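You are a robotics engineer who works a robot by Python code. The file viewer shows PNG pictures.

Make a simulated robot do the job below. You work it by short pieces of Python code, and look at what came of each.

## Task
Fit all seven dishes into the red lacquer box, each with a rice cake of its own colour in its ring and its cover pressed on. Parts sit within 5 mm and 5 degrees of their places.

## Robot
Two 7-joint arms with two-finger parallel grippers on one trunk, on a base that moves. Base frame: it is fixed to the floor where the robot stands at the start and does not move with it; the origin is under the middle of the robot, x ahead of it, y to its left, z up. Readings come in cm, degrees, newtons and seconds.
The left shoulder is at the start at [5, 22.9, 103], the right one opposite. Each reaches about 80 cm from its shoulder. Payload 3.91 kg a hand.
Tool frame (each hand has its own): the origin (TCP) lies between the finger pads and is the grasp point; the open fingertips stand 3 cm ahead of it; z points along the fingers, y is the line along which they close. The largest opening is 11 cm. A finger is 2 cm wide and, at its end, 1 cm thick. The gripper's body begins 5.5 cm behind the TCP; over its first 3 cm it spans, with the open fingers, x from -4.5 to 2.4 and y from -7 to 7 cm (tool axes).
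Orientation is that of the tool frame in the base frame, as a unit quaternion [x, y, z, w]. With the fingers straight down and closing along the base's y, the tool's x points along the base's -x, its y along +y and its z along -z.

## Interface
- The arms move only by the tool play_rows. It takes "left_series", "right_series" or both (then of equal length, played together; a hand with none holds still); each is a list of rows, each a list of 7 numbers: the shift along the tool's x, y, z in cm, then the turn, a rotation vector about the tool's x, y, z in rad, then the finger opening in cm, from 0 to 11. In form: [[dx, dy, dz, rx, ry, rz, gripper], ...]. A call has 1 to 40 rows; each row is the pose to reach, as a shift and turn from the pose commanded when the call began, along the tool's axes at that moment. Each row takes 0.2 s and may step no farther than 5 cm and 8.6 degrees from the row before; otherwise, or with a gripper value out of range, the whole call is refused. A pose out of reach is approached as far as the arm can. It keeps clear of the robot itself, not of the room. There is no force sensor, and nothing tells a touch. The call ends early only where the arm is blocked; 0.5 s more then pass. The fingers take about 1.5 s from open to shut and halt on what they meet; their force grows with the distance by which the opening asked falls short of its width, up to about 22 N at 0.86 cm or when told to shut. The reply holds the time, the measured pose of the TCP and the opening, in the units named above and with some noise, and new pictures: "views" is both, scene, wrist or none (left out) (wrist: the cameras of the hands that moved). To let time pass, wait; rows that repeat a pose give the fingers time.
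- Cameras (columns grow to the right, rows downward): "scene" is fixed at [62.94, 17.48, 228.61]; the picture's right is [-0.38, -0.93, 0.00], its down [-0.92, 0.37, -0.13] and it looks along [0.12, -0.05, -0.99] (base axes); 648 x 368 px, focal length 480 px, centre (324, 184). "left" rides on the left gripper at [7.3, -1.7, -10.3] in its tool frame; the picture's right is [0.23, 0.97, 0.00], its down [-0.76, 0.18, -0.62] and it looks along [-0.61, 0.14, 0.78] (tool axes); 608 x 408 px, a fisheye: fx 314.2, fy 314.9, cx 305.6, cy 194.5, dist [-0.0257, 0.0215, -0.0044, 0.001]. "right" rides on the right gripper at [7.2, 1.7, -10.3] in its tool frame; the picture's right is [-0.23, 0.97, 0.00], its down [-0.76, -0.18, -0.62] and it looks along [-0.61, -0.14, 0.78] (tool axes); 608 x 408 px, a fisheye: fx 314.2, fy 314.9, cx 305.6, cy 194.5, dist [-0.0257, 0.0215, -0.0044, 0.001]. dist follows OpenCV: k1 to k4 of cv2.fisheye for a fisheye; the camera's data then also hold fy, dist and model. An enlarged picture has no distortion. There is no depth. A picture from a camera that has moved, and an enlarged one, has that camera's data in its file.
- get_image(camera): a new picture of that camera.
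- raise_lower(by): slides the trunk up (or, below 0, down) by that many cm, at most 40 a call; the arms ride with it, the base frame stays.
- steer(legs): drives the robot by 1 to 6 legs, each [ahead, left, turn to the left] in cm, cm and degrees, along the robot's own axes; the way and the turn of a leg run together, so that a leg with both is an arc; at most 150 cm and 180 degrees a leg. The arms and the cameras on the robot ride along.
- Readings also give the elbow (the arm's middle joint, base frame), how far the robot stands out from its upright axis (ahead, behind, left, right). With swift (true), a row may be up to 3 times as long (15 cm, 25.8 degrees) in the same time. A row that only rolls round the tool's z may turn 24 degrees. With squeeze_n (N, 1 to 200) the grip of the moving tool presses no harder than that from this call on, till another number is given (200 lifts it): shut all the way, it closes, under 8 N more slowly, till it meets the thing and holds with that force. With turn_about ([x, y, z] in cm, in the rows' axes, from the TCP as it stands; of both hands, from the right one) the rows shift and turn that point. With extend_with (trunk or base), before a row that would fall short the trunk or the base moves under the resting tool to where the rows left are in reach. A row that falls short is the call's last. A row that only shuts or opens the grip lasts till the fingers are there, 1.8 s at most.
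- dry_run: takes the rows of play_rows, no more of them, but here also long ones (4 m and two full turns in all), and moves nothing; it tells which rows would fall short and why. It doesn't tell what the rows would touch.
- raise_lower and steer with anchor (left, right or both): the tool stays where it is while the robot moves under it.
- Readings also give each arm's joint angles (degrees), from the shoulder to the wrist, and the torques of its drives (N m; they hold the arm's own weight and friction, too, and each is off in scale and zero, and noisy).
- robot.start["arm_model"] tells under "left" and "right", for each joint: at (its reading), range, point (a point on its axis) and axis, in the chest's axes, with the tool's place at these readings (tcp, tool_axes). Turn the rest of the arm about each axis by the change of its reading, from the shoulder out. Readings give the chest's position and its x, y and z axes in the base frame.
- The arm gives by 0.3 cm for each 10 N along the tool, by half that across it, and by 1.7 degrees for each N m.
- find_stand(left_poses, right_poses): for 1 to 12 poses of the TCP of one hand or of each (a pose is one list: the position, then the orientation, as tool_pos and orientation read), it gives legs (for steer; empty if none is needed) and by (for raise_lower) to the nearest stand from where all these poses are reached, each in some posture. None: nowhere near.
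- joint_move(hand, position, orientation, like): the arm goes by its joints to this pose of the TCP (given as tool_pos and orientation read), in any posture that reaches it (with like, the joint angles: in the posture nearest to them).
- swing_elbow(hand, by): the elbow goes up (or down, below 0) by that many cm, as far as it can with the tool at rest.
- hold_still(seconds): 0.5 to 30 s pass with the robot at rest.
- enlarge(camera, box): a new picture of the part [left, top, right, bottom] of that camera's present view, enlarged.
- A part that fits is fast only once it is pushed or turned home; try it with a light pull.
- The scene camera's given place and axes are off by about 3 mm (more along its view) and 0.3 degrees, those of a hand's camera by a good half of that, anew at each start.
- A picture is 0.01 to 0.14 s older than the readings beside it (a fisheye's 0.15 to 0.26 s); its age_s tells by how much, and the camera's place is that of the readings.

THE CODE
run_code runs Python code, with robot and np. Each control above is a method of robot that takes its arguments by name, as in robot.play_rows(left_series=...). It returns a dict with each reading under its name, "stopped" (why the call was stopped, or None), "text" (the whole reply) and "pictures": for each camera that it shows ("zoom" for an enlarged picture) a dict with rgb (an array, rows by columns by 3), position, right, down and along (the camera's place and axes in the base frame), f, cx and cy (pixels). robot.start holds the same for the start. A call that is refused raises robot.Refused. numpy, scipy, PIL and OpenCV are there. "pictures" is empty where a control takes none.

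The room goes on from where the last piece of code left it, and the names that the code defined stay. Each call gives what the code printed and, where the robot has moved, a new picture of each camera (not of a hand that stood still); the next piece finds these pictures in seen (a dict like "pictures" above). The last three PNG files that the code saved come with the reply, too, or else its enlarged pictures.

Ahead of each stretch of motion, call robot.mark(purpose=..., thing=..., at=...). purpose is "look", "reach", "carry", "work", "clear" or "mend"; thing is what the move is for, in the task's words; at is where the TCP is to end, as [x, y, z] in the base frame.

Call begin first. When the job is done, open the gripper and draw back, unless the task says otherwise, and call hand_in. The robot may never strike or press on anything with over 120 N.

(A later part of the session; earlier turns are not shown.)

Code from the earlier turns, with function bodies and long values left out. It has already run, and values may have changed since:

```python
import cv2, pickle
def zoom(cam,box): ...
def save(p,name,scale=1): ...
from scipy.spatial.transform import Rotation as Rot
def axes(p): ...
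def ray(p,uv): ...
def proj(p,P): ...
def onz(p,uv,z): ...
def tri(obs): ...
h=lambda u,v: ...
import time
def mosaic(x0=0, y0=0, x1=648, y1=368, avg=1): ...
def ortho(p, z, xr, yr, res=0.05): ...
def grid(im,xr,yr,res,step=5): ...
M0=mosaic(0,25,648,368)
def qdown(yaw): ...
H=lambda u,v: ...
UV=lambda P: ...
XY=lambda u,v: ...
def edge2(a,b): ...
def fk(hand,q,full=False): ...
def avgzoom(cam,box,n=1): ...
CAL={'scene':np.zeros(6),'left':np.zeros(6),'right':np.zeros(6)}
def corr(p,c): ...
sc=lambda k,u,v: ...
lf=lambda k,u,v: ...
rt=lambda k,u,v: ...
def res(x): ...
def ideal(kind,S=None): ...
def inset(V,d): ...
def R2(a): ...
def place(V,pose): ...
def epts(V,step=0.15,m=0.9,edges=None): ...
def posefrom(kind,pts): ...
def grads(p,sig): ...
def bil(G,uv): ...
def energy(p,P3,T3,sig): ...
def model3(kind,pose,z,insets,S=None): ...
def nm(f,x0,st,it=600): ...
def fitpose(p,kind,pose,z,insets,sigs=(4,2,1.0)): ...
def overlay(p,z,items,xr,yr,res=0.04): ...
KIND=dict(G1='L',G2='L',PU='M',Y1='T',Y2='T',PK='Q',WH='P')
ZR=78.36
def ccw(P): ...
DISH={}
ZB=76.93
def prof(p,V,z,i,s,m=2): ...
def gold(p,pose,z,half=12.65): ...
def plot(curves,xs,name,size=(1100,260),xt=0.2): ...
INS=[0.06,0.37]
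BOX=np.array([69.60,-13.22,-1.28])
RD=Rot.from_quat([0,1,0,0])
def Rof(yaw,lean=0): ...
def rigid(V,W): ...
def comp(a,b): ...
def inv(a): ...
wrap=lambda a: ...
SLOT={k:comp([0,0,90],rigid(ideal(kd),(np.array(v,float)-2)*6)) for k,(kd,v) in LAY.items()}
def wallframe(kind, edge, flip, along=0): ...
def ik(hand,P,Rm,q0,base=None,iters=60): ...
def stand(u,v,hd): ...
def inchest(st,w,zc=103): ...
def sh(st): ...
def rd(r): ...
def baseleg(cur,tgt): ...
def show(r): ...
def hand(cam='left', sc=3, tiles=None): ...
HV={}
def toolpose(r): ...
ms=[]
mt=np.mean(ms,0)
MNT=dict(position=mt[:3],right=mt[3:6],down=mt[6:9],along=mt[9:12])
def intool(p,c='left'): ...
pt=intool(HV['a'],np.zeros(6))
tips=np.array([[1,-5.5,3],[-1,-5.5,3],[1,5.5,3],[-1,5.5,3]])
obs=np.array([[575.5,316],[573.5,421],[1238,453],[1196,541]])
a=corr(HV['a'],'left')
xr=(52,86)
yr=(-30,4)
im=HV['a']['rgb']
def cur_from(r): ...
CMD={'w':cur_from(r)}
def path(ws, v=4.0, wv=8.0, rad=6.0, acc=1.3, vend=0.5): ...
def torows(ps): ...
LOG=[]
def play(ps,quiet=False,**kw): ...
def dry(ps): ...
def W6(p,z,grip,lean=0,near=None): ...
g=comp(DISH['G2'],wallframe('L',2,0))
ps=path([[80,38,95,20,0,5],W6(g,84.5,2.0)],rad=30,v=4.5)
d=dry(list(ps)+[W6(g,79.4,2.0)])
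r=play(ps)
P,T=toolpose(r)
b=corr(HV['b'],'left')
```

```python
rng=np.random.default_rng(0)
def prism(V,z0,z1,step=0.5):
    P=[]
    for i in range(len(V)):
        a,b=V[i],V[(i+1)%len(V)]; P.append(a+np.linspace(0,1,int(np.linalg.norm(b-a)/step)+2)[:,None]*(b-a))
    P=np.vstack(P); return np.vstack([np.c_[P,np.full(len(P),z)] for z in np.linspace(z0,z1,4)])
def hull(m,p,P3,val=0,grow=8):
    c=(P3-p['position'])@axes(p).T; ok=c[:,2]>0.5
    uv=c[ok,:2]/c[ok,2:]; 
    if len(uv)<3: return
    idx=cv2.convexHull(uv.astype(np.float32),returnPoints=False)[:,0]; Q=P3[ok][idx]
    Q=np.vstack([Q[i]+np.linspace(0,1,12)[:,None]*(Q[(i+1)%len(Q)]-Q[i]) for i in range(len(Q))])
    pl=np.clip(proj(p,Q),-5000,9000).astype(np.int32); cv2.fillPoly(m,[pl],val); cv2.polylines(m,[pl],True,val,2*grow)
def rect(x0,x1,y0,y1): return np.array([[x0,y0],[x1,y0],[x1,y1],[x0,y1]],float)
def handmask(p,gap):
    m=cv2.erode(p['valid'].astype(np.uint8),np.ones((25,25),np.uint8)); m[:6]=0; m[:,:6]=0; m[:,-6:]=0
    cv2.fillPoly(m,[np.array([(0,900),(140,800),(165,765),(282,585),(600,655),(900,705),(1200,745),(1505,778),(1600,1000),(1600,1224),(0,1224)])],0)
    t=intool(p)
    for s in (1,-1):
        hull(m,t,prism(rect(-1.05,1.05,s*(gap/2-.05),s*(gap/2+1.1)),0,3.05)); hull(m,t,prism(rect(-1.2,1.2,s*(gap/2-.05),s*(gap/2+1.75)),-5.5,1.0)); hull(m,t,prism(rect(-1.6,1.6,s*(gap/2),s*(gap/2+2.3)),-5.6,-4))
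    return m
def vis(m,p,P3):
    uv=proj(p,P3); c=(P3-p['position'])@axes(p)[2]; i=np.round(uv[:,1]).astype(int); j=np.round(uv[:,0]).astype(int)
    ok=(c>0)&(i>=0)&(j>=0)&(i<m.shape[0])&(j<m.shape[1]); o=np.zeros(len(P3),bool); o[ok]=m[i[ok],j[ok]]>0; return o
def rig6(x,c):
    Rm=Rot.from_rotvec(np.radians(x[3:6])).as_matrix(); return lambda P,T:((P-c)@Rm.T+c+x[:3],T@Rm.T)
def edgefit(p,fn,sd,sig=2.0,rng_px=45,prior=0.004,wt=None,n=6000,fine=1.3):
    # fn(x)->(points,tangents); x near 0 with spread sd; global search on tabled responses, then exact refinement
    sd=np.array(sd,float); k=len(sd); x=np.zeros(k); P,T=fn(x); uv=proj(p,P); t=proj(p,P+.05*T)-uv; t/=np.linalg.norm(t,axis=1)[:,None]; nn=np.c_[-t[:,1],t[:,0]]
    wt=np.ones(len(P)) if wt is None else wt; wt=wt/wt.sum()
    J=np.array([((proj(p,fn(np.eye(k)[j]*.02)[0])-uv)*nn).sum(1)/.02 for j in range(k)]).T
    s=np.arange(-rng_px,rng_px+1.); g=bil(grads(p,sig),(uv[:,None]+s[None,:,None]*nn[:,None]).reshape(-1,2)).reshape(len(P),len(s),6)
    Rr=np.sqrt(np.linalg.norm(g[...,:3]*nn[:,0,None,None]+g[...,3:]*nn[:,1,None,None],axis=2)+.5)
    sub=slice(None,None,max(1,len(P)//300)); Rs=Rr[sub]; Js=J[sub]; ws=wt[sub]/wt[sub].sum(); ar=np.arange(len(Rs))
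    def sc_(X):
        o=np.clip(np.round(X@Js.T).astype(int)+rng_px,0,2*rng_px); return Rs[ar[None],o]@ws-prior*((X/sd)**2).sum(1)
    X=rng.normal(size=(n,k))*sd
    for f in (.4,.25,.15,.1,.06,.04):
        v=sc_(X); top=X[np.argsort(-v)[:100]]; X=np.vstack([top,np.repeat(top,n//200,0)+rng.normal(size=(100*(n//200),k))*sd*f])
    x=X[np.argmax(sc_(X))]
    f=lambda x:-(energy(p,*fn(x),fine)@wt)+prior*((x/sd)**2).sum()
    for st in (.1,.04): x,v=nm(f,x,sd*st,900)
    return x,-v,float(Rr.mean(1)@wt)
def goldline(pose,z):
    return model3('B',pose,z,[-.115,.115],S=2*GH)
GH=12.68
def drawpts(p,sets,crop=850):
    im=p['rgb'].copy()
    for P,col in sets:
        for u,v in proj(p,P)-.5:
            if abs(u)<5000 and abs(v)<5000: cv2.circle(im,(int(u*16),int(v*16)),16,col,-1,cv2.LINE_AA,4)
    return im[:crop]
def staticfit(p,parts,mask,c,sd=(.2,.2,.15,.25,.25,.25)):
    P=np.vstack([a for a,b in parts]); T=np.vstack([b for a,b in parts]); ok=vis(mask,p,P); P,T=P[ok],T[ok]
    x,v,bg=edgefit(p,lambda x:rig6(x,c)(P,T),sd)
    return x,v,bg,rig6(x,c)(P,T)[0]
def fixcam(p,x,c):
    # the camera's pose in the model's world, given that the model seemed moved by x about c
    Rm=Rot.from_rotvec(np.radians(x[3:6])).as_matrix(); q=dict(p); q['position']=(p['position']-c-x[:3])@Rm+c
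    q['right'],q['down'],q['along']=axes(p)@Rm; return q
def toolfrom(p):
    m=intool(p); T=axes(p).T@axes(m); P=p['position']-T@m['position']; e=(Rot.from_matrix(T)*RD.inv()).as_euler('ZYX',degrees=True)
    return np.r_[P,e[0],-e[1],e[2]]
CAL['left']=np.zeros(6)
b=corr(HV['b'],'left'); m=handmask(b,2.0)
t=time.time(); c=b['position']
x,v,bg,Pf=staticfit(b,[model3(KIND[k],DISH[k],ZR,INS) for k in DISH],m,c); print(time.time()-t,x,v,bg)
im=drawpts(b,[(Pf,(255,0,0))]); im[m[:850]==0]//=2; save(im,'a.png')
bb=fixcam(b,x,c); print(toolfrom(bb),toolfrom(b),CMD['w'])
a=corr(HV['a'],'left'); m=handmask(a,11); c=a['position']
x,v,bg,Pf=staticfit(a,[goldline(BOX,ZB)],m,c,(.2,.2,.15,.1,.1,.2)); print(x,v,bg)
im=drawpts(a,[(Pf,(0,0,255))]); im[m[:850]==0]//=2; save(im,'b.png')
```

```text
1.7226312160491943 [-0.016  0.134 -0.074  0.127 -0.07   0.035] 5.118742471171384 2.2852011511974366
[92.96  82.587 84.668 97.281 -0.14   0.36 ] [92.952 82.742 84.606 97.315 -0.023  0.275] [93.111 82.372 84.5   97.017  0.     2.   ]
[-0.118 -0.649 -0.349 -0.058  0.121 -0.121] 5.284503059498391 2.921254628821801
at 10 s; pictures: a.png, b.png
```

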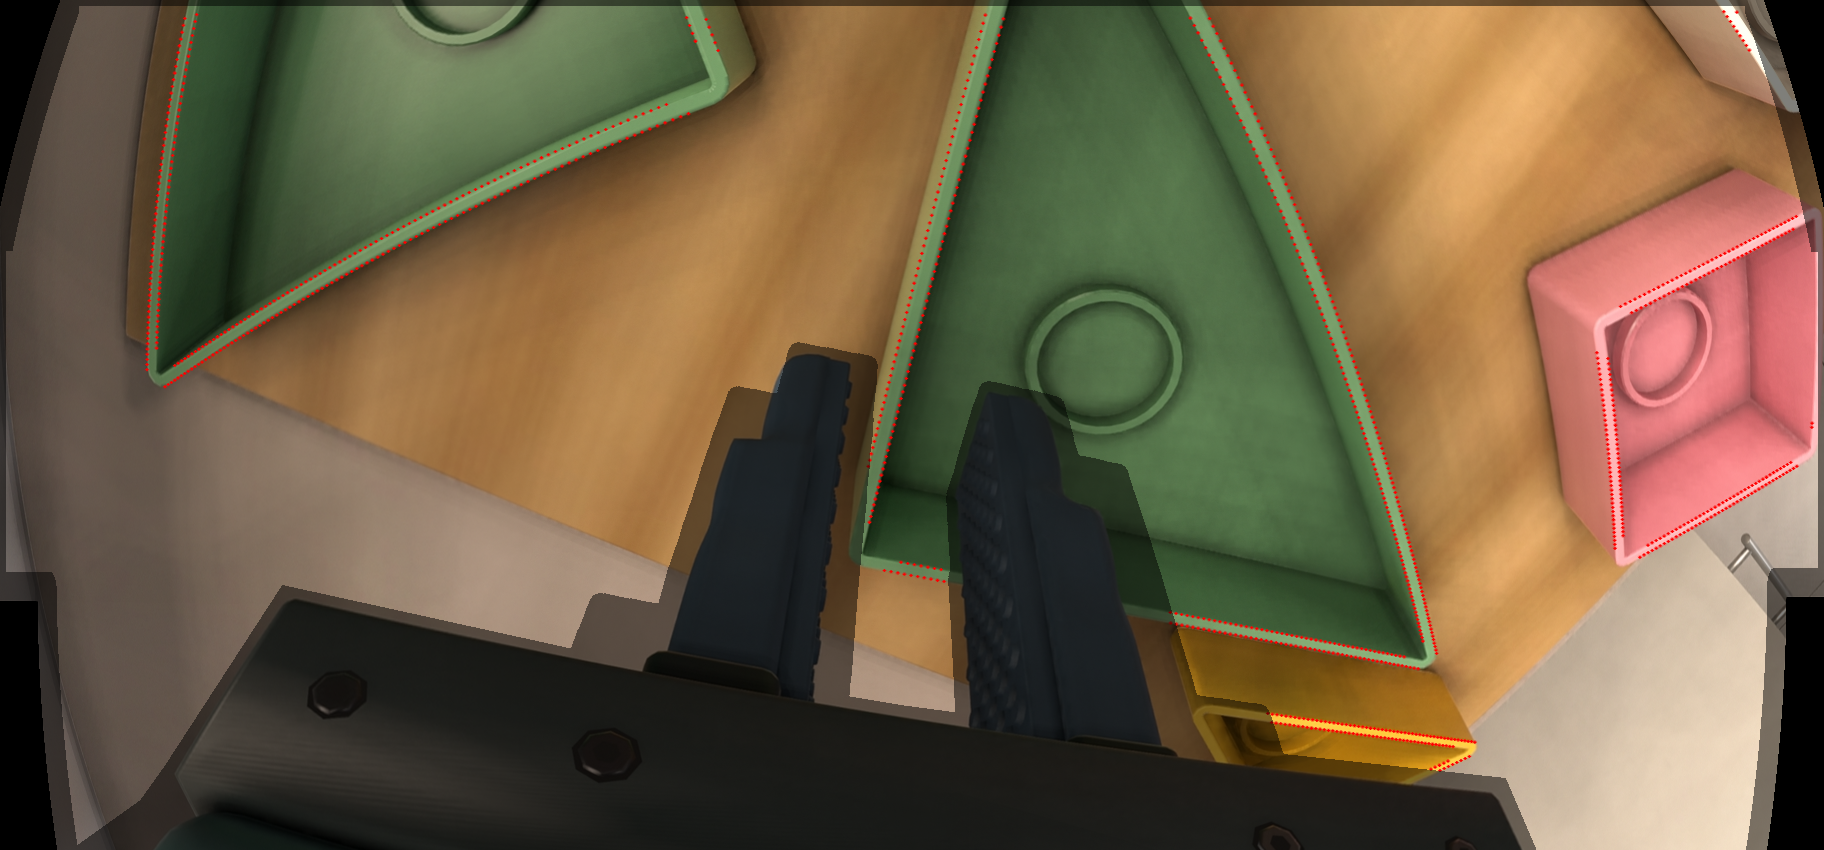

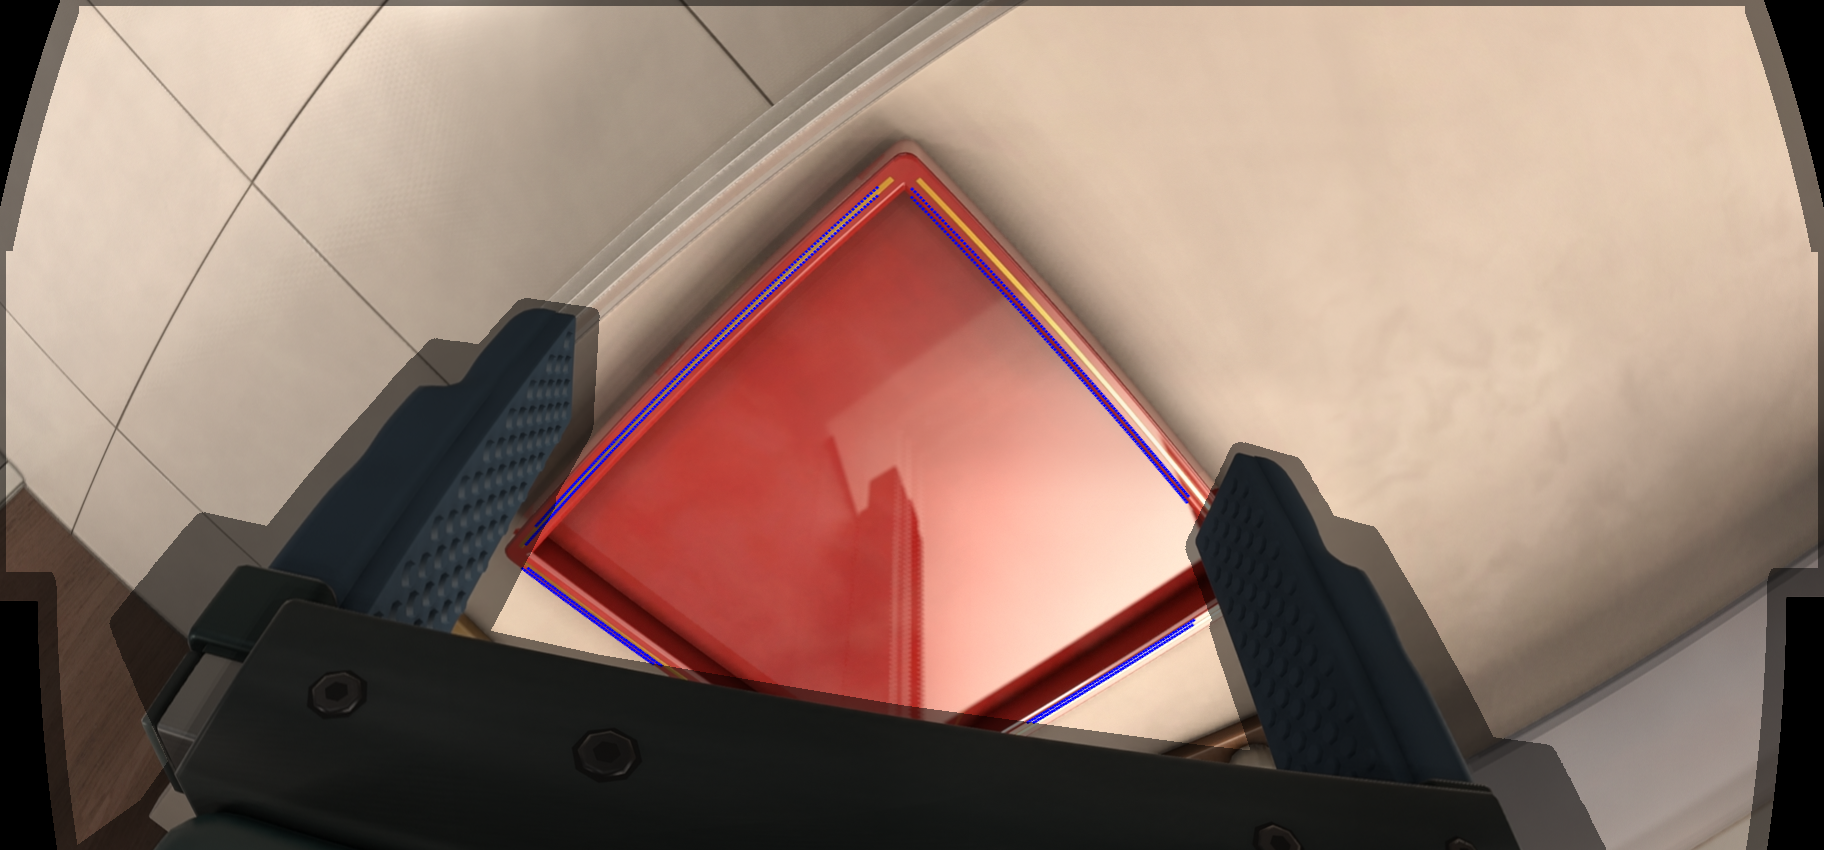

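```python
def grads(p,sig):
    c=p.setdefault('_g',{})
    if sig not in c:
        f=p['rgb'].astype(np.float32); im=np.dstack([np.sqrt(f+8)*10,np.clip(f[...,1]-f[...,2],25,120)*1.0])
        im=cv2.GaussianBlur(im,(0,0),sig)
        c[sig]=np.dstack([cv2.Sobel(im,cv2.CV_32F,1,0,ksize=1),cv2.Sobel(im,cv2.CV_32F,0,1,ksize=1)])*sig
    return c[sig]
def resp(g,nn,gold):
    d=g[...,:4]*nn[...,:1]+g[...,4:]*nn[...,1:]
    return np.sqrt(np.where(gold,np.clip(d[...,3],0,None),np.linalg.norm(d[...,:3],axis=-1))+.5)
def energy(p,P3,T3,sig):
    uv=proj(p,P3); t=proj(p,P3+0.05*T3)-uv; t/=np.linalg.norm(t,axis=1)[:,None]+1e-12
    return resp(bil(grads(p,sig),uv),np.c_[-t[:,1],t[:,0]],(T3**2).sum(1)>2)
def goldline(pose,z):
    a=model3('B',pose,z,[-.115],S=2*GH); b=model3('B',pose,z,[.115],S=2*GH)
    return np.vstack([a[0],b[0]]),np.vstack([-2*a[1],2*b[1]])
def edgefit(p,fn,sd,sig=2.0,rng_px=45,prior=0.004,wt=None,n=6000,fine=1.3):
    sd=np.array(sd,float); k=len(sd); x=np.zeros(k); P,T=fn(x); uv=proj(p,P); t=proj(p,P+.05*T)-uv; t/=np.linalg.norm(t,axis=1)[:,None]; nn=np.c_[-t[:,1],t[:,0]]
    wt=np.ones(len(P)) if wt is None else wt; wt=wt/wt.sum()
    J=np.array([((proj(p,fn(np.eye(k)[j]*.02)[0])-uv)*nn).sum(1)/.02 for j in range(k)]).T
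    s=np.arange(-rng_px,rng_px+1.); g=bil(grads(p,sig),(uv[:,None]+s[None,:,None]*nn[:,None]).reshape(-1,2)).reshape(len(P),len(s),8)
    Rr=resp(g,nn[:,None,:],((T**2).sum(1)>2)[:,None])
    sub=slice(None,None,max(1,len(P)//300)); Rs=Rr[sub]; Js=J[sub]; ws=wt[sub]/wt[sub].sum(); ar=np.arange(len(Rs))
    def sc_(X):
        o=np.clip(np.round(X@Js.T).astype(int)+rng_px,0,2*rng_px); return Rs[ar[None],o]@ws-prior*((X/sd)**2).sum(1)
    X=rng.normal(size=(n*3,k))*sd
    for f in (.4,.25,.15,.1,.06,.04):
        v=sc_(X); top=X[np.argsort(-v)[:100]]; X=np.vstack([top,np.repeat(top,n//200,0)+rng.normal(size=(100*(n//200),k))*sd*f])
    x=X[np.argmax(sc_(X))]
    f=lambda x:-(energy(p,*fn(x),fine)@wt)+prior*((x/sd)**2).sum()
    for st in (.1,.04): x,v=nm(f,x,sd*st,900)
    return x,-v,float(Rr.mean(1)@wt)
for p in (HV['a'],HV['b'],M0): p['_g'].clear()
MNT['position']=np.array([7.30,-1.55,-10.32])
CAL['left']=np.r_[axes(MNT)@np.array([0,.15,0]),0,0,0]
def intool(p):
    q=dict(p); q.update(MNT); return q
a=corr(HV['a'],'left'); m=handmask(a,11); c=a['position']
x,v,bg,Pf=staticfit(a,[goldline(BOX,ZB)],m,c,(.2,.2,.15,.1,.1,.2)); print('box from a',x,v,bg)
save(drawpts(a,[(Pf,(0,0,255))]),'a.png')
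g=comp(DISH['G2'],wallframe('L',2,0))
r=play(path([W6(g,79.1,2.0)],v=2.5))
w=CMD['w'].copy(); w[5]=0; r=play([w])
HV['c']=hand(); save(HV['c']['rgb'][:850],'b.png')
```

```text
box from a [-0.036  0.008 -0.094 -0.1    0.137 -0.084] 4.462608693600601 0.9431425004665271
!! None {"left joints allow a turn about the tool's z of": [70.0, -270.0]}
t 11.6 stopped None tcp [93.22 82.46 79.17] yaw/lean/roll [97.22 -0.06  0.41] gap 2.04 
 q [93.7, 122.2, -100.5, 52.5, -87.0, 83.2, -95.4] elbow [64.83, 73.77, 101.95] base [27.56, 38.39, -56.9] uv [22.36 41.63] chest z 103.02
 cmd [93.11 82.37 79.1  97.02  0.    2.  ] err [0.11 0.09 0.07]
!! None {"left joints allow a turn about the tool's z of": [70.0, -270.0]}
t 12.4 stopped None tcp [93.23 82.46 79.18] yaw/lean/roll [97.13 -0.07  0.25] gap 0.25 
 q [93.7, 122.2, -100.5, 52.6, -87.1, 83.1, -95.4] elbow [64.83, 73.77, 101.95] base [27.56, 38.39, -56.9] uv [22.36 41.63] chest z 103.02
 cmd [93.11 82.37 79.1  97.02  0.    0.  ] err [0.12 0.09 0.08]
at 12 s; pictures: scene, left, a.png, b.png
```

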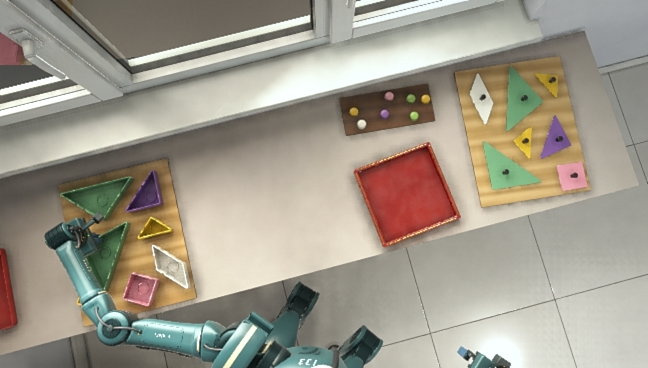

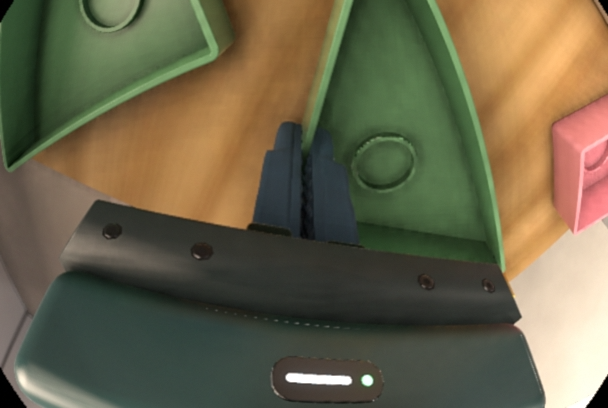

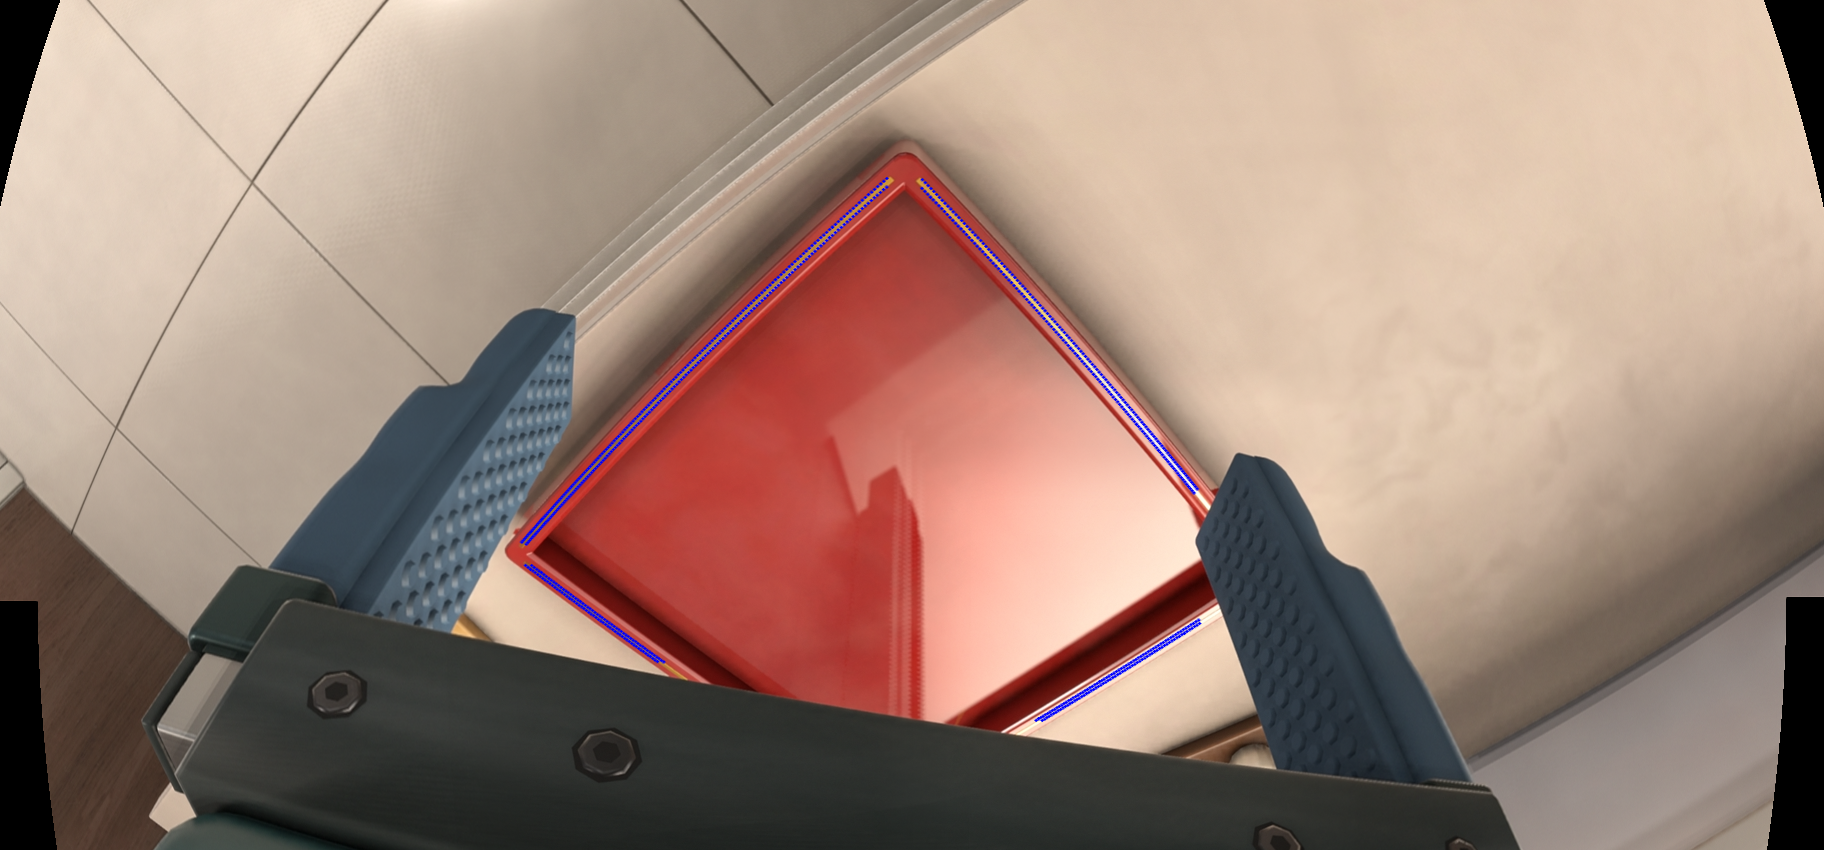

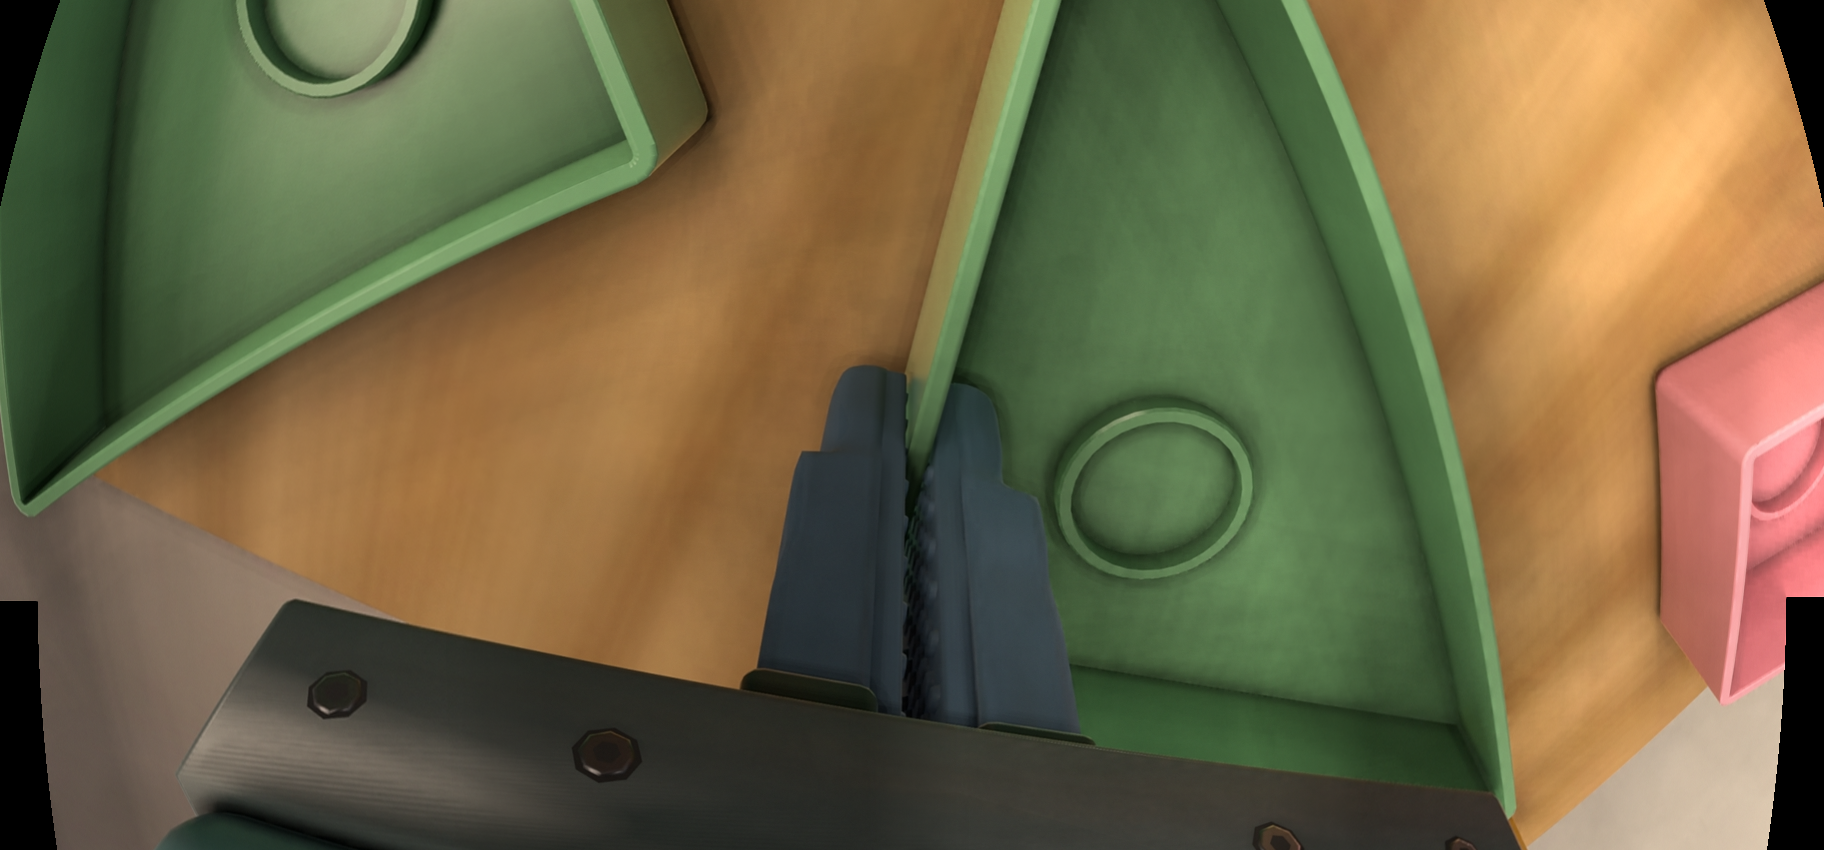

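```python
def circ(c,rad,z,n=60):
    a=np.linspace(0,2*np.pi,n,endpoint=False); return np.c_[c[0]+rad*np.cos(a),c[1]+rad*np.sin(a),np.full(n,z)],np.c_[-np.sin(a),np.cos(a),np.zeros(n)]
def cat(parts): return np.vstack([a for a,b in parts]),np.vstack([b for a,b in parts])
b=corr(HV['b'],'left'); mb=handmask(b,2.0); c=b['position']
x,v,bg,Pf=staticfit(b,[model3(KIND[k],DISH[k],ZR,INS) for k in DISH],mb,c); bb=fixcam(b,x,c); print(toolfrom(bb))
def ringfn(k): 
    return lambda y:cat([circ(DISH[k][:2]+y[3:5],1.55+y[0],75.6+y[2]),circ(DISH[k][:2]+y[3:5],1.85+y[1],75.6+y[2])])
y,v,bg=edgefit(bb,ringfn('G2'),[.1,.1,.3,.005,.005]); print('ring',y+[1.55,1.85,75.6,0,0],v,bg)
yr_=y.copy()
P0,T0=model3('L',DISH['G2'],75.2,[.37]); ok=vis(mb,bb,P0)&(epts(inset(ideal('L'),.37))[2]!=2)
y,v,bg=edgefit(bb,lambda y:(P0[ok]+[0,0,y[0]],T0[ok]),[.3],fine=3); print('floor',75.2+y,v,bg); zf=75.2+y[0]
P1,T1=model3('Q',DISH['PK'],74.8,[.06]); ok1=vis(mb,bb,P1)&np.isin(epts(inset(ideal('Q'),.06))[2],[0,3])
y,v,bg=edgefit(bb,lambda y:(P1[ok1]+[0,0,y[0]],T1[ok1]),[.3]); print('bottom',74.8+y,v,bg)
save(drawpts(bb,[(ringfn('G2')(yr_)[0],(255,0,0)),(P0[ok]+[0,0,zf-75.2],(0,0,255)),(P1[ok1]+[0,0,y[0]],(0,0,255))]),'a.png')
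Mc=corr(M0,'scene')
for k in DISH:
    y,v,bg=edgefit(Mc,lambda y:ringfn(k)(np.r_[yr_[:3],y]),[.1,.1],sig=1,fine=1,rng_px=15); print(k,y.round(2),end=' ')
```

```text
[93.092 82.537 84.666 97.281 -0.137  0.36 ]
ring [ 1.59   1.59  75.774 -0.003 -0.003] 5.419970670562493 2.260409403622918
floor [75.725] 3.335355731983843 2.021024380177666
bottom [75.321] 4.713850393466625 1.8888863614725133
G1 [-0.02  0.  ] G2 [-0.02  0.  ] PU [-0.16 -0.19] Y1 [-0.13 -0.2 ] Y2 [-0.13  0.25] PK [-0.02 -0.01] WH [-0.01 -0.  ]
at 12 s; pictures: a.png
```

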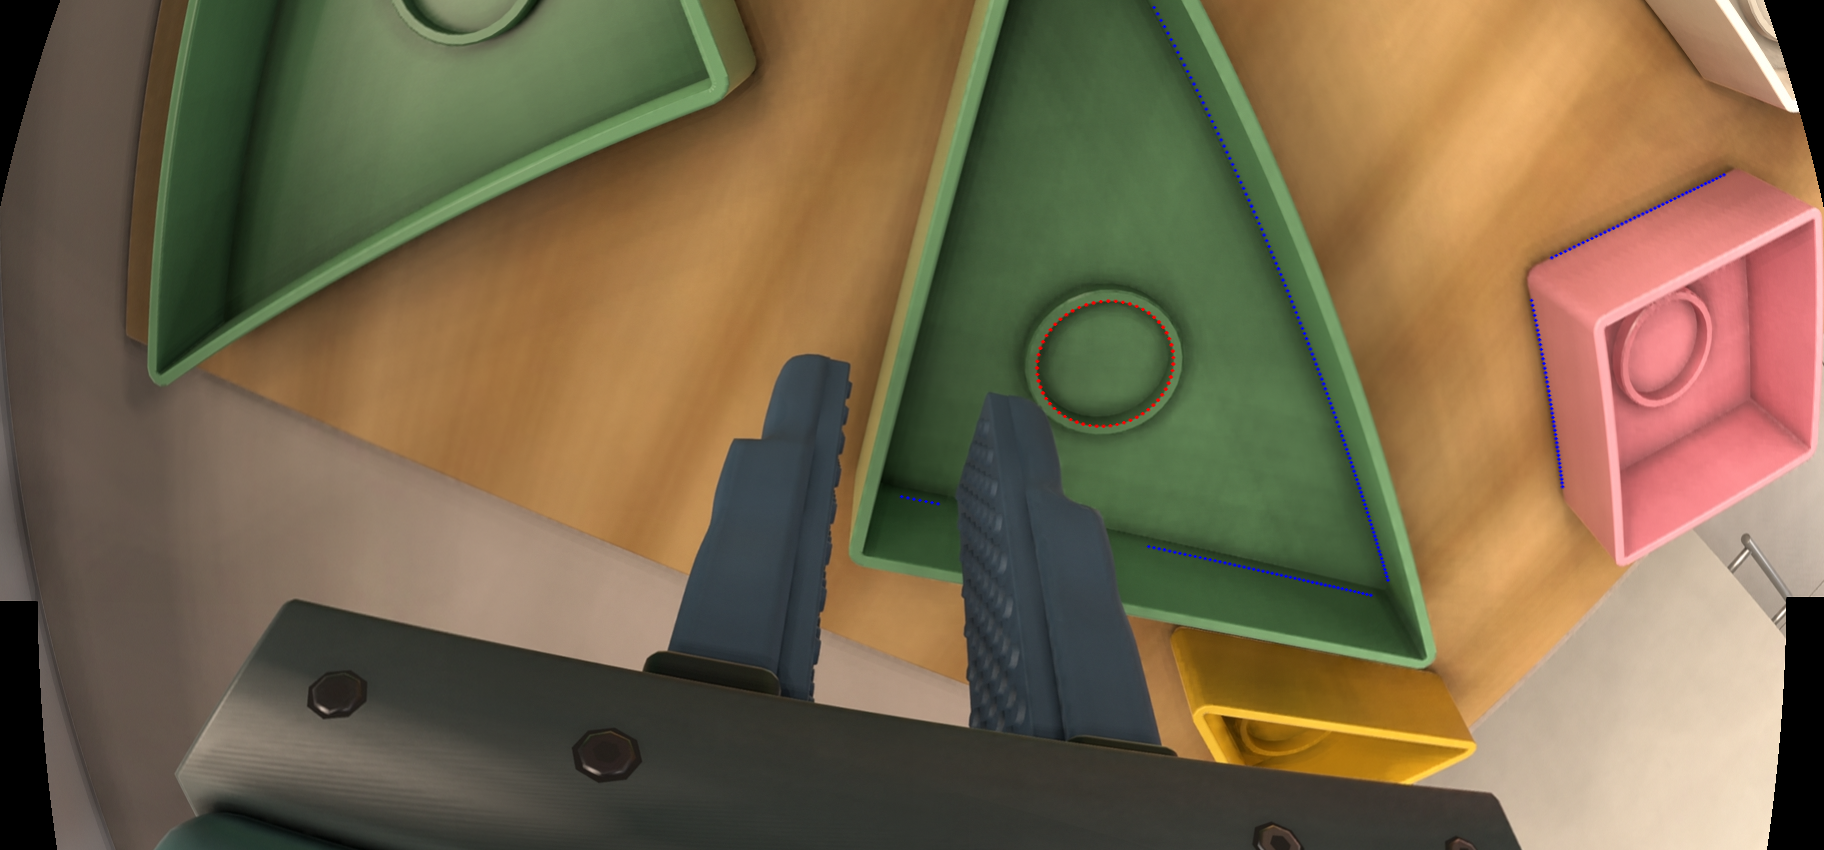

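```python
FT=np.diag([-1.,1,-1])
def camF(p):
    q=dict(p); q['position']=FT@MNT['position']; q['right'],q['down'],q['along']=axes(MNT)@FT; return q
def T6(x):  # x,y,z,yaw,pitch,roll (deg)
    M=np.eye(4); M[:3,:3]=Rot.from_euler('ZYX',x[3:6],degrees=True).as_matrix(); M[:3,3]=x[:3]; return M
def X6(M): return np.r_[M[:3,3],Rot.from_matrix(M[:3,:3]).as_euler('ZYX',degrees=True)]
def app(M,PT_): return PT_[0]@M[:3,:3].T+M[:3,3],PT_[1]@M[:3,:3].T
def flat(p3,z): return np.array([p3[0],p3[1],z,p3[2],0,0.])
def inside(V,P):
    E=np.roll(V,-1,0)-V; return np.all([(E[i,0]*(P[:,1]-V[i,1])-E[i,1]*(P[:,0]-V[i,0]))>0 for i in range(len(V))],0)
def dishmodel(kind,M,p,ring=True):
    parts=[model3(kind,[0,0,0],0,INS)]
    if ring:
        P,T=cat([circ([0,0],1.59,-2.59,40),circ([0,0],1.83,-2.59,40)]); c=(p['position']-M[:3,3])@M[:3,:3]
        Q=P+(c-P)*((0-P[:,2])/(c[2]-P[:,2]))[:,None]; ok=inside(inset(ideal(kind),.5),Q); parts.append((P[ok],T[ok]))
    return cat(parts)
def heldfit(p,model,x0,gap,sd=(.15,.08,.12,.4,.6,.6),mask=None):
    q=camF(p); m=handmask(p,gap) if mask is None else mask; M=T6(x0); P,T=app(M,model(M,q)); ok=vis(m,q,P); P,T=P[ok],T[ok]; c=np.array([0,0,x0[2]])
    x,v,bg=edgefit(q,lambda x:rig6(x,c)(P,T),np.array(sd)[[0,1,2,4,5,3]])
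    D=np.eye(4); D[:3,:3]=Rot.from_rotvec(np.radians(x[3:])).as_matrix(); D[:3,3]=c+x[:3]-D[:3,:3]@c
    return X6(D@M),v,rig6(x,c)(P,T)[0]
HG=dict(G2=(2,0),Y2=(2,0),G1=(0,1),WH=(1,0),Y1=(0,0),PK=(2,1),PU=(2,1))
k='G2'; x0=flat(inv(wallframe('L',2,0)),ZR-79.25)
held,v,Pf=heldfit(HV['c'],lambda M,q:dishmodel('L',M,q),x0,0.25); print(x0,held,v)
save(drawpts(camF(HV['c']),[(Pf,(255,0,0))]),'a.png')
tg=comp(comp(BOX,SLOT['LA']),inv(held[[0,1,3]])); print(tg)
w=CMD['w']; off=R2(BOX[2])@np.array([0,-.5])
hov=W6(tg+np.r_[off,0],82.3,0,near=w[3]-143)
up=w.copy(); up[2]=87.5
ps=path([up,[82,40,88,(w[3]+hov[3])/2,0,0],hov+[1,4,3.5,8,0,0],hov],rad=[2.5,25,3],v=4.0); print(len(ps),hov); print(ps[:6].round(1))
d=dry(ps)
```

```text
[  0.657   4.756  -0.89  -45.      0.      0.   ] [  0.554   4.745  -0.901 -45.244  -0.546   0.072] 4.62671022099437
[ 65.957  -9.088 313.964]
30 [ 65.946  -9.587  82.3   -46.036   0.      0.   ]
[[93.1 82.4 79.9 97.   0.   0. ]
 [93.1 82.4 81.9 97.   0.   0. ]
 [93.1 82.4 85.2 97.   0.   0. ]
 [92.5 79.9 87.5 92.8  0.   0. ]
 [91.5 76.1 87.6 86.4  0.   0. ]
 [90.5 72.3 87.6 80.   0.   0. ]]
dry: every row is in reach
at 12 s; pictures: scene, a.png
```

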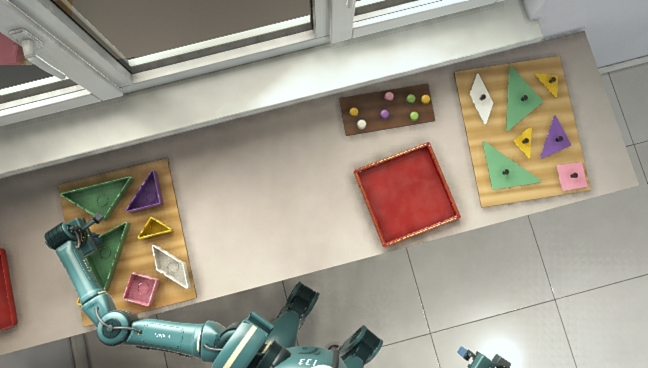

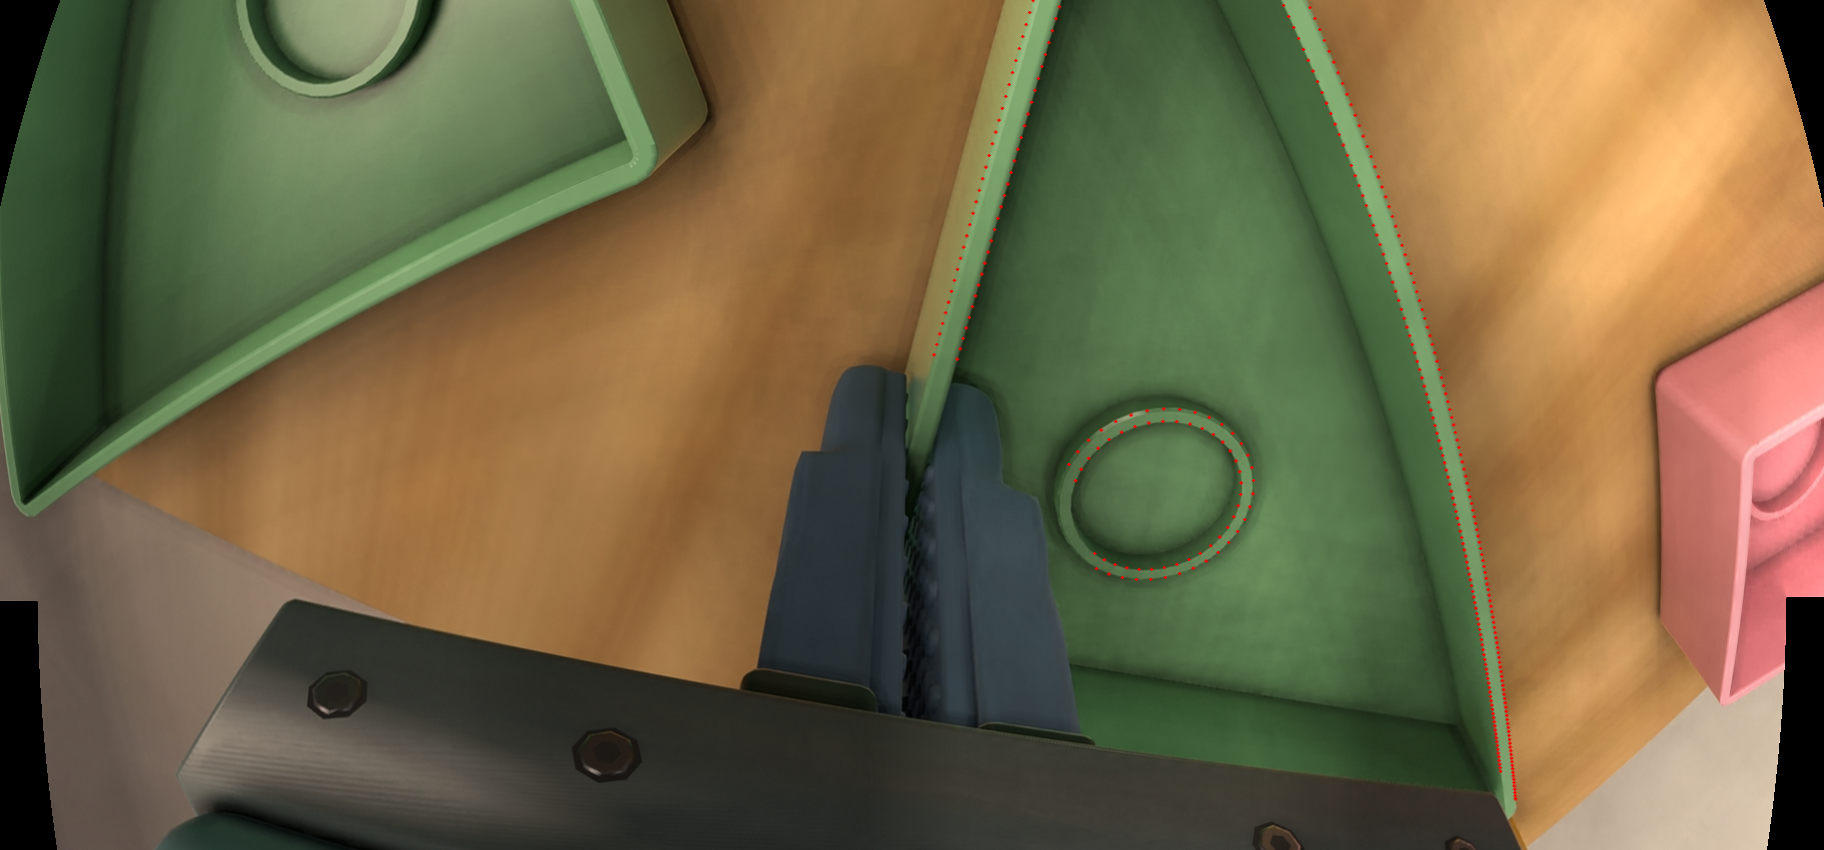

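```python
def play(ps,quiet=False,**kw):
    ps=np.array(ps,float)
    for i in range(0,len(ps),40):
        r=rd(robot.play_rows(left_series=torows(ps[i:i+40]),**kw)); CMD['w']=ps[i:i+40][-1].copy()
        extra={k:v for k,v in r.items() if k not in robot.start and 'allow a turn' not in k}
        if r['stopped'] or extra: print('!!',r['stopped'],extra); 
        if r['stopped']: print(r['text']); show(r); raise RuntimeError('stopped')
    LOG.append((CMD['w'].copy(),r))
    if not quiet: show(r); print(' cmd',CMD['w'].round(2),'err',(cur_from(r)-CMD['w'])[:3].round(2))
    return r
def mark(purpose,thing,w): robot.mark(purpose=purpose,thing=thing,at=[round(float(x),1) for x in w[:3]])
ps=path([up,[82,40,88,(w[3]+hov[3])/2,0,0],hov+[1,4,3.5,8,0,0],hov],rad=[4,25,3],v=4.0,acc=1.0)
mark('carry','large green dish',[tg[0],tg[1],79.0])
r=play(ps)
p=HV['d']=hand()
held,v,Pf=heldfit(p,lambda M,q:dishmodel('L',M,q),held,0.25); print('held',held,v)
INBOX={}; ZD=78.05
def locate(p,gap,held=None,hk=None,depth=3.55,covered=(),extra=(),sd=(.2,.2,.15,.25,.25,.3),skip=()):
    # the hand's true pose against the box and the dishes in it
    q=corr(p,'left'); m=handmask(p,gap)
    if held is not None:
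        Pp=prism(inset(ideal(hk),0),-depth,0.05); hull(m,camF(p),app(T6(held),(Pp,Pp))[0])
    m2=m.copy()
    for k,ps_ in INBOX.items(): hull(m2,q,prism(place(ideal(KIND[k]),ps_),ZB-1,ZD+(.4 if k in covered else 0)),grow=12)
    G=goldline(BOX,ZB); ok=vis(m2,q,G[0]); parts=[(G[0][ok],G[1][ok])]
    for k in covered: hull(m,q,prism(place(ideal(KIND[k]),INBOX[k]),ZD,ZD+.4),grow=3)
    for k,ps_ in INBOX.items():
        if k not in covered and k not in skip:
            M=T6(flat(ps_,ZD)); parts.append(app(M,dishmodel(KIND[k],M,q,ring=k not in FILLED)))
    parts+=list(extra); c=np.r_[CMD['w'][:2],ZB]
    x,v,bg,Pf=staticfit(q,parts,m,c,sd); qq=fixcam(q,x,c)
    return toolfrom(qq),qq,v,app(np.eye(4),(Pf,Pf))[0],q
FILLED=set()
def HM(t): return T6([t[0],t[1],t[2],t[3],-t[4],t[5]])
t,qq,v,Ps,q=locate(p,.25,held,'L'); print('tool',t,v,'dish',X6(HM(t)@T6(held)),'slot',comp(BOX,SLOT['LA']))
im=drawpts(q,[(Ps,(0,0,255))]); im=drawpts(dict(camF(p),rgb=im),[(Pf,(255,0,0))]); save(im,'a.png')
```

```text
t 18.9 stopped None tcp [65.96 -9.47 82.33] yaw/lean/roll [-46.01   0.04  -0.11] gap 0.25 
 q [86.5, 3.2, -84.5, 41.3, -96.3, 90.7, -131.2] elbow [66.5, 20.6, 101.24] base [27.56, 38.39, -56.9] uv [22.36 41.63] chest z 102.82
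 cmd [ 65.95  -9.59  82.3  -46.04   0.     0.  ] err [0.01 0.12 0.03]
held [  0.583   4.75   -0.86  -44.92    0.219  -0.607] 4.927965853249095
tool [ 66.075  -9.246  82.568 -45.654  -0.34   -0.129] 5.346340948552232 dish [ 69.873  -6.34   81.694 -90.575   0.369  -0.939] slot [ 69.757  -6.192 268.72 ]
at 19 s; pictures: scene, left, a.png
```

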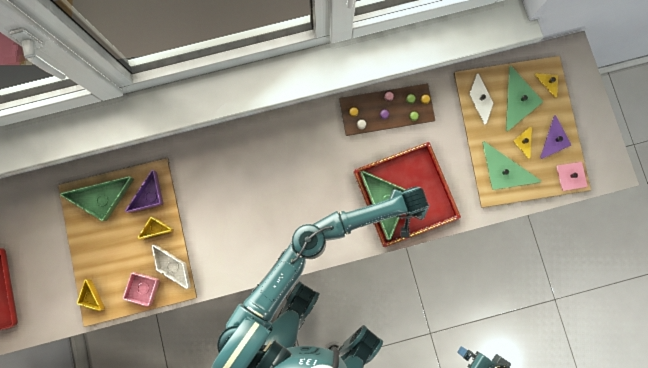

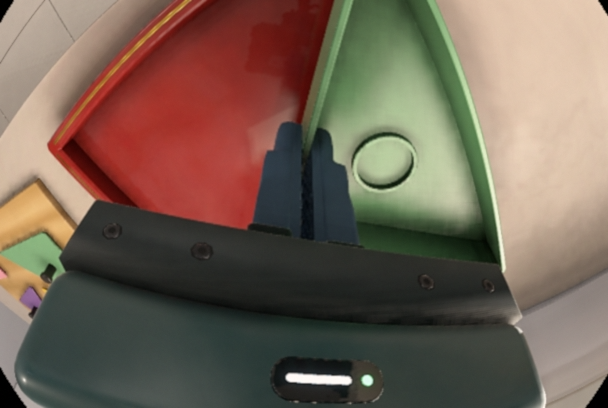

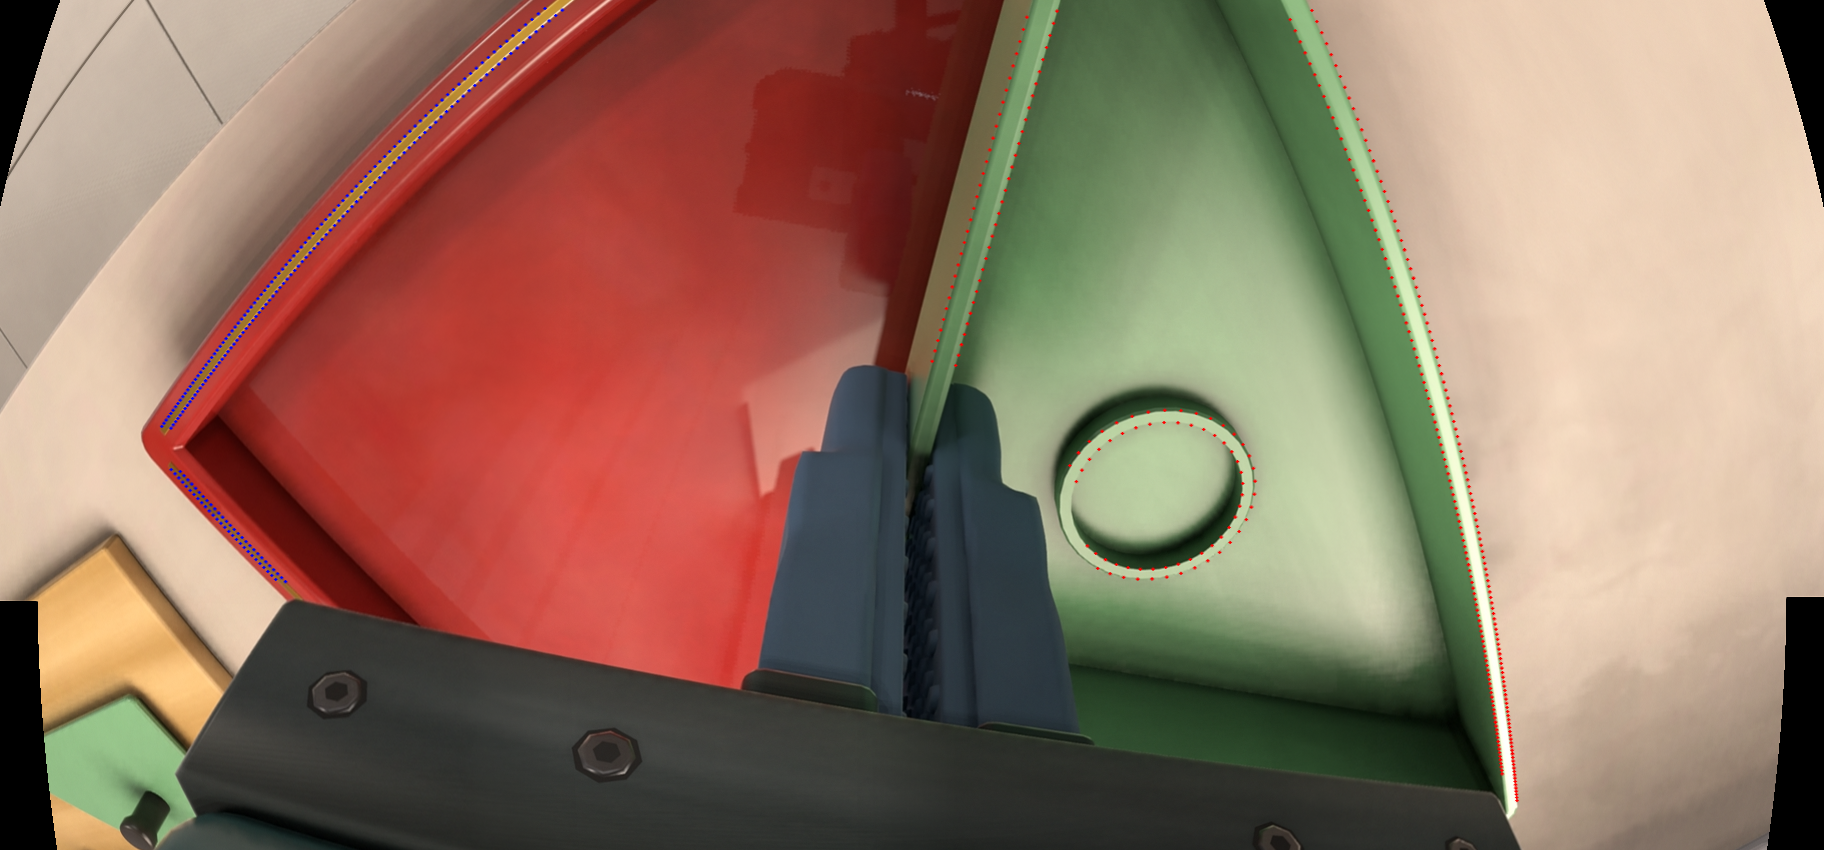

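```python
def scenebox():
    m=mosaic(345,128,470,255); m['_g']={}
    q=dict(m); q['rgb']=np.ascontiguousarray(m['rgb'][760:1560,2060:2860]); q['cx']-=2060; q['cy']-=760; q['_g']={}
    return corr(q,'scene')
def armmask(p,r):
    m=np.ones(p['rgb'].shape[:2],np.uint8); P,T=toolpose(r); E=np.array(r['left_elbow']); Wr=P-19*T[:,2]
    sph=rng.normal(size=(150,3)); sph/=np.linalg.norm(sph,axis=1)[:,None]
    hull(m,p,np.vstack([E+6.5*sph,Wr+5.3*sph]),grow=3); hull(m,p,np.vstack([Wr+5.3*sph,P-11*T[:,2]+4.5*sph]),grow=3)
    for B in (prism(rect(-3,3,-7.2,7.2),-12,-5.3),prism(rect(-4.6,0,-2.2,2.2),-11,-5.3),prism(rect(3,9.5,-3.8,.5),-14,-8.5),prism(rect(-1.1,1.1,-r['left_finger_gap']/2-1.6,r['left_finger_gap']/2+1.6),-5.5,3)):
        hull(m,p,B@T.T+P,grow=3)
    return m
def scenefit(p,parts,pose,mask,sd=(.15,.15,.5)):
    P,T=parts; ok=vis(mask,p,P); P,T=P[ok],T[ok]; c=np.r_[pose[:2],0]
    fn=lambda x:rig6(np.r_[x[:2],0,0,0,x[2]],c)(P,T)
    x,v,bg=edgefit(p,fn,sd,sig=1.0,fine=0.8,rng_px=16,n=2000); return np.array(pose)+x,v,ok.mean(),fn(x)[0]
def drawz(p,sets,sc=1.7):
    q=dict(p); q['rgb']=cv2.resize(p['rgb'],None,fx=sc,fy=sc,interpolation=cv2.INTER_CUBIC)
    for k in ('f','cx','cy'): q[k]=p[k]*sc
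    return drawpts(q,sets,5000)
S=scenebox(); m=armmask(S,r)
ps0=X6(HM(cur_from(r)[[0,1,2,3,4]].tolist()+[0])@T6(held)); print(ps0)
pose,v,fr,Pf=scenefit(S,model3('L',ps0[[0,1,3]],81.55,INS),ps0[[0,1,3]],m); print('dish',pose,v,fr)
m2=m.copy(); hull(m2,S,prism(place(ideal('L'),pose),78,81.6))
bp,v,fr,Pg=scenefit(S,goldline(BOX,ZB),BOX,m2); print('box',bp,v,fr)
bp,v,fr,_=scenefit(Mc,goldline(BOX,ZB),BOX,np.ones(Mc['rgb'].shape[:2],np.uint8)); print('box0',bp,v,fr)
S2_=dict(S,rgb=np.where(m[...,None]>0,S['rgb'],S['rgb']//2))
save(drawz(S2_,[(Pf,(255,0,0)),(Pg,(0,0,255))]),'a.png')
```

```text
[ 69.782  -6.591  81.471 -90.926   0.188  -0.576]
dish [ 69.745  -6.58  -90.771] 6.359588344618024 0.3674698795180723
box [ 69.572 -13.238  -1.276] 4.692894425905629 0.7963258785942492
box0 [ 69.567 -13.229  -1.262] 4.779518899038211 1.0
at 19 s; pictures: a.png
```

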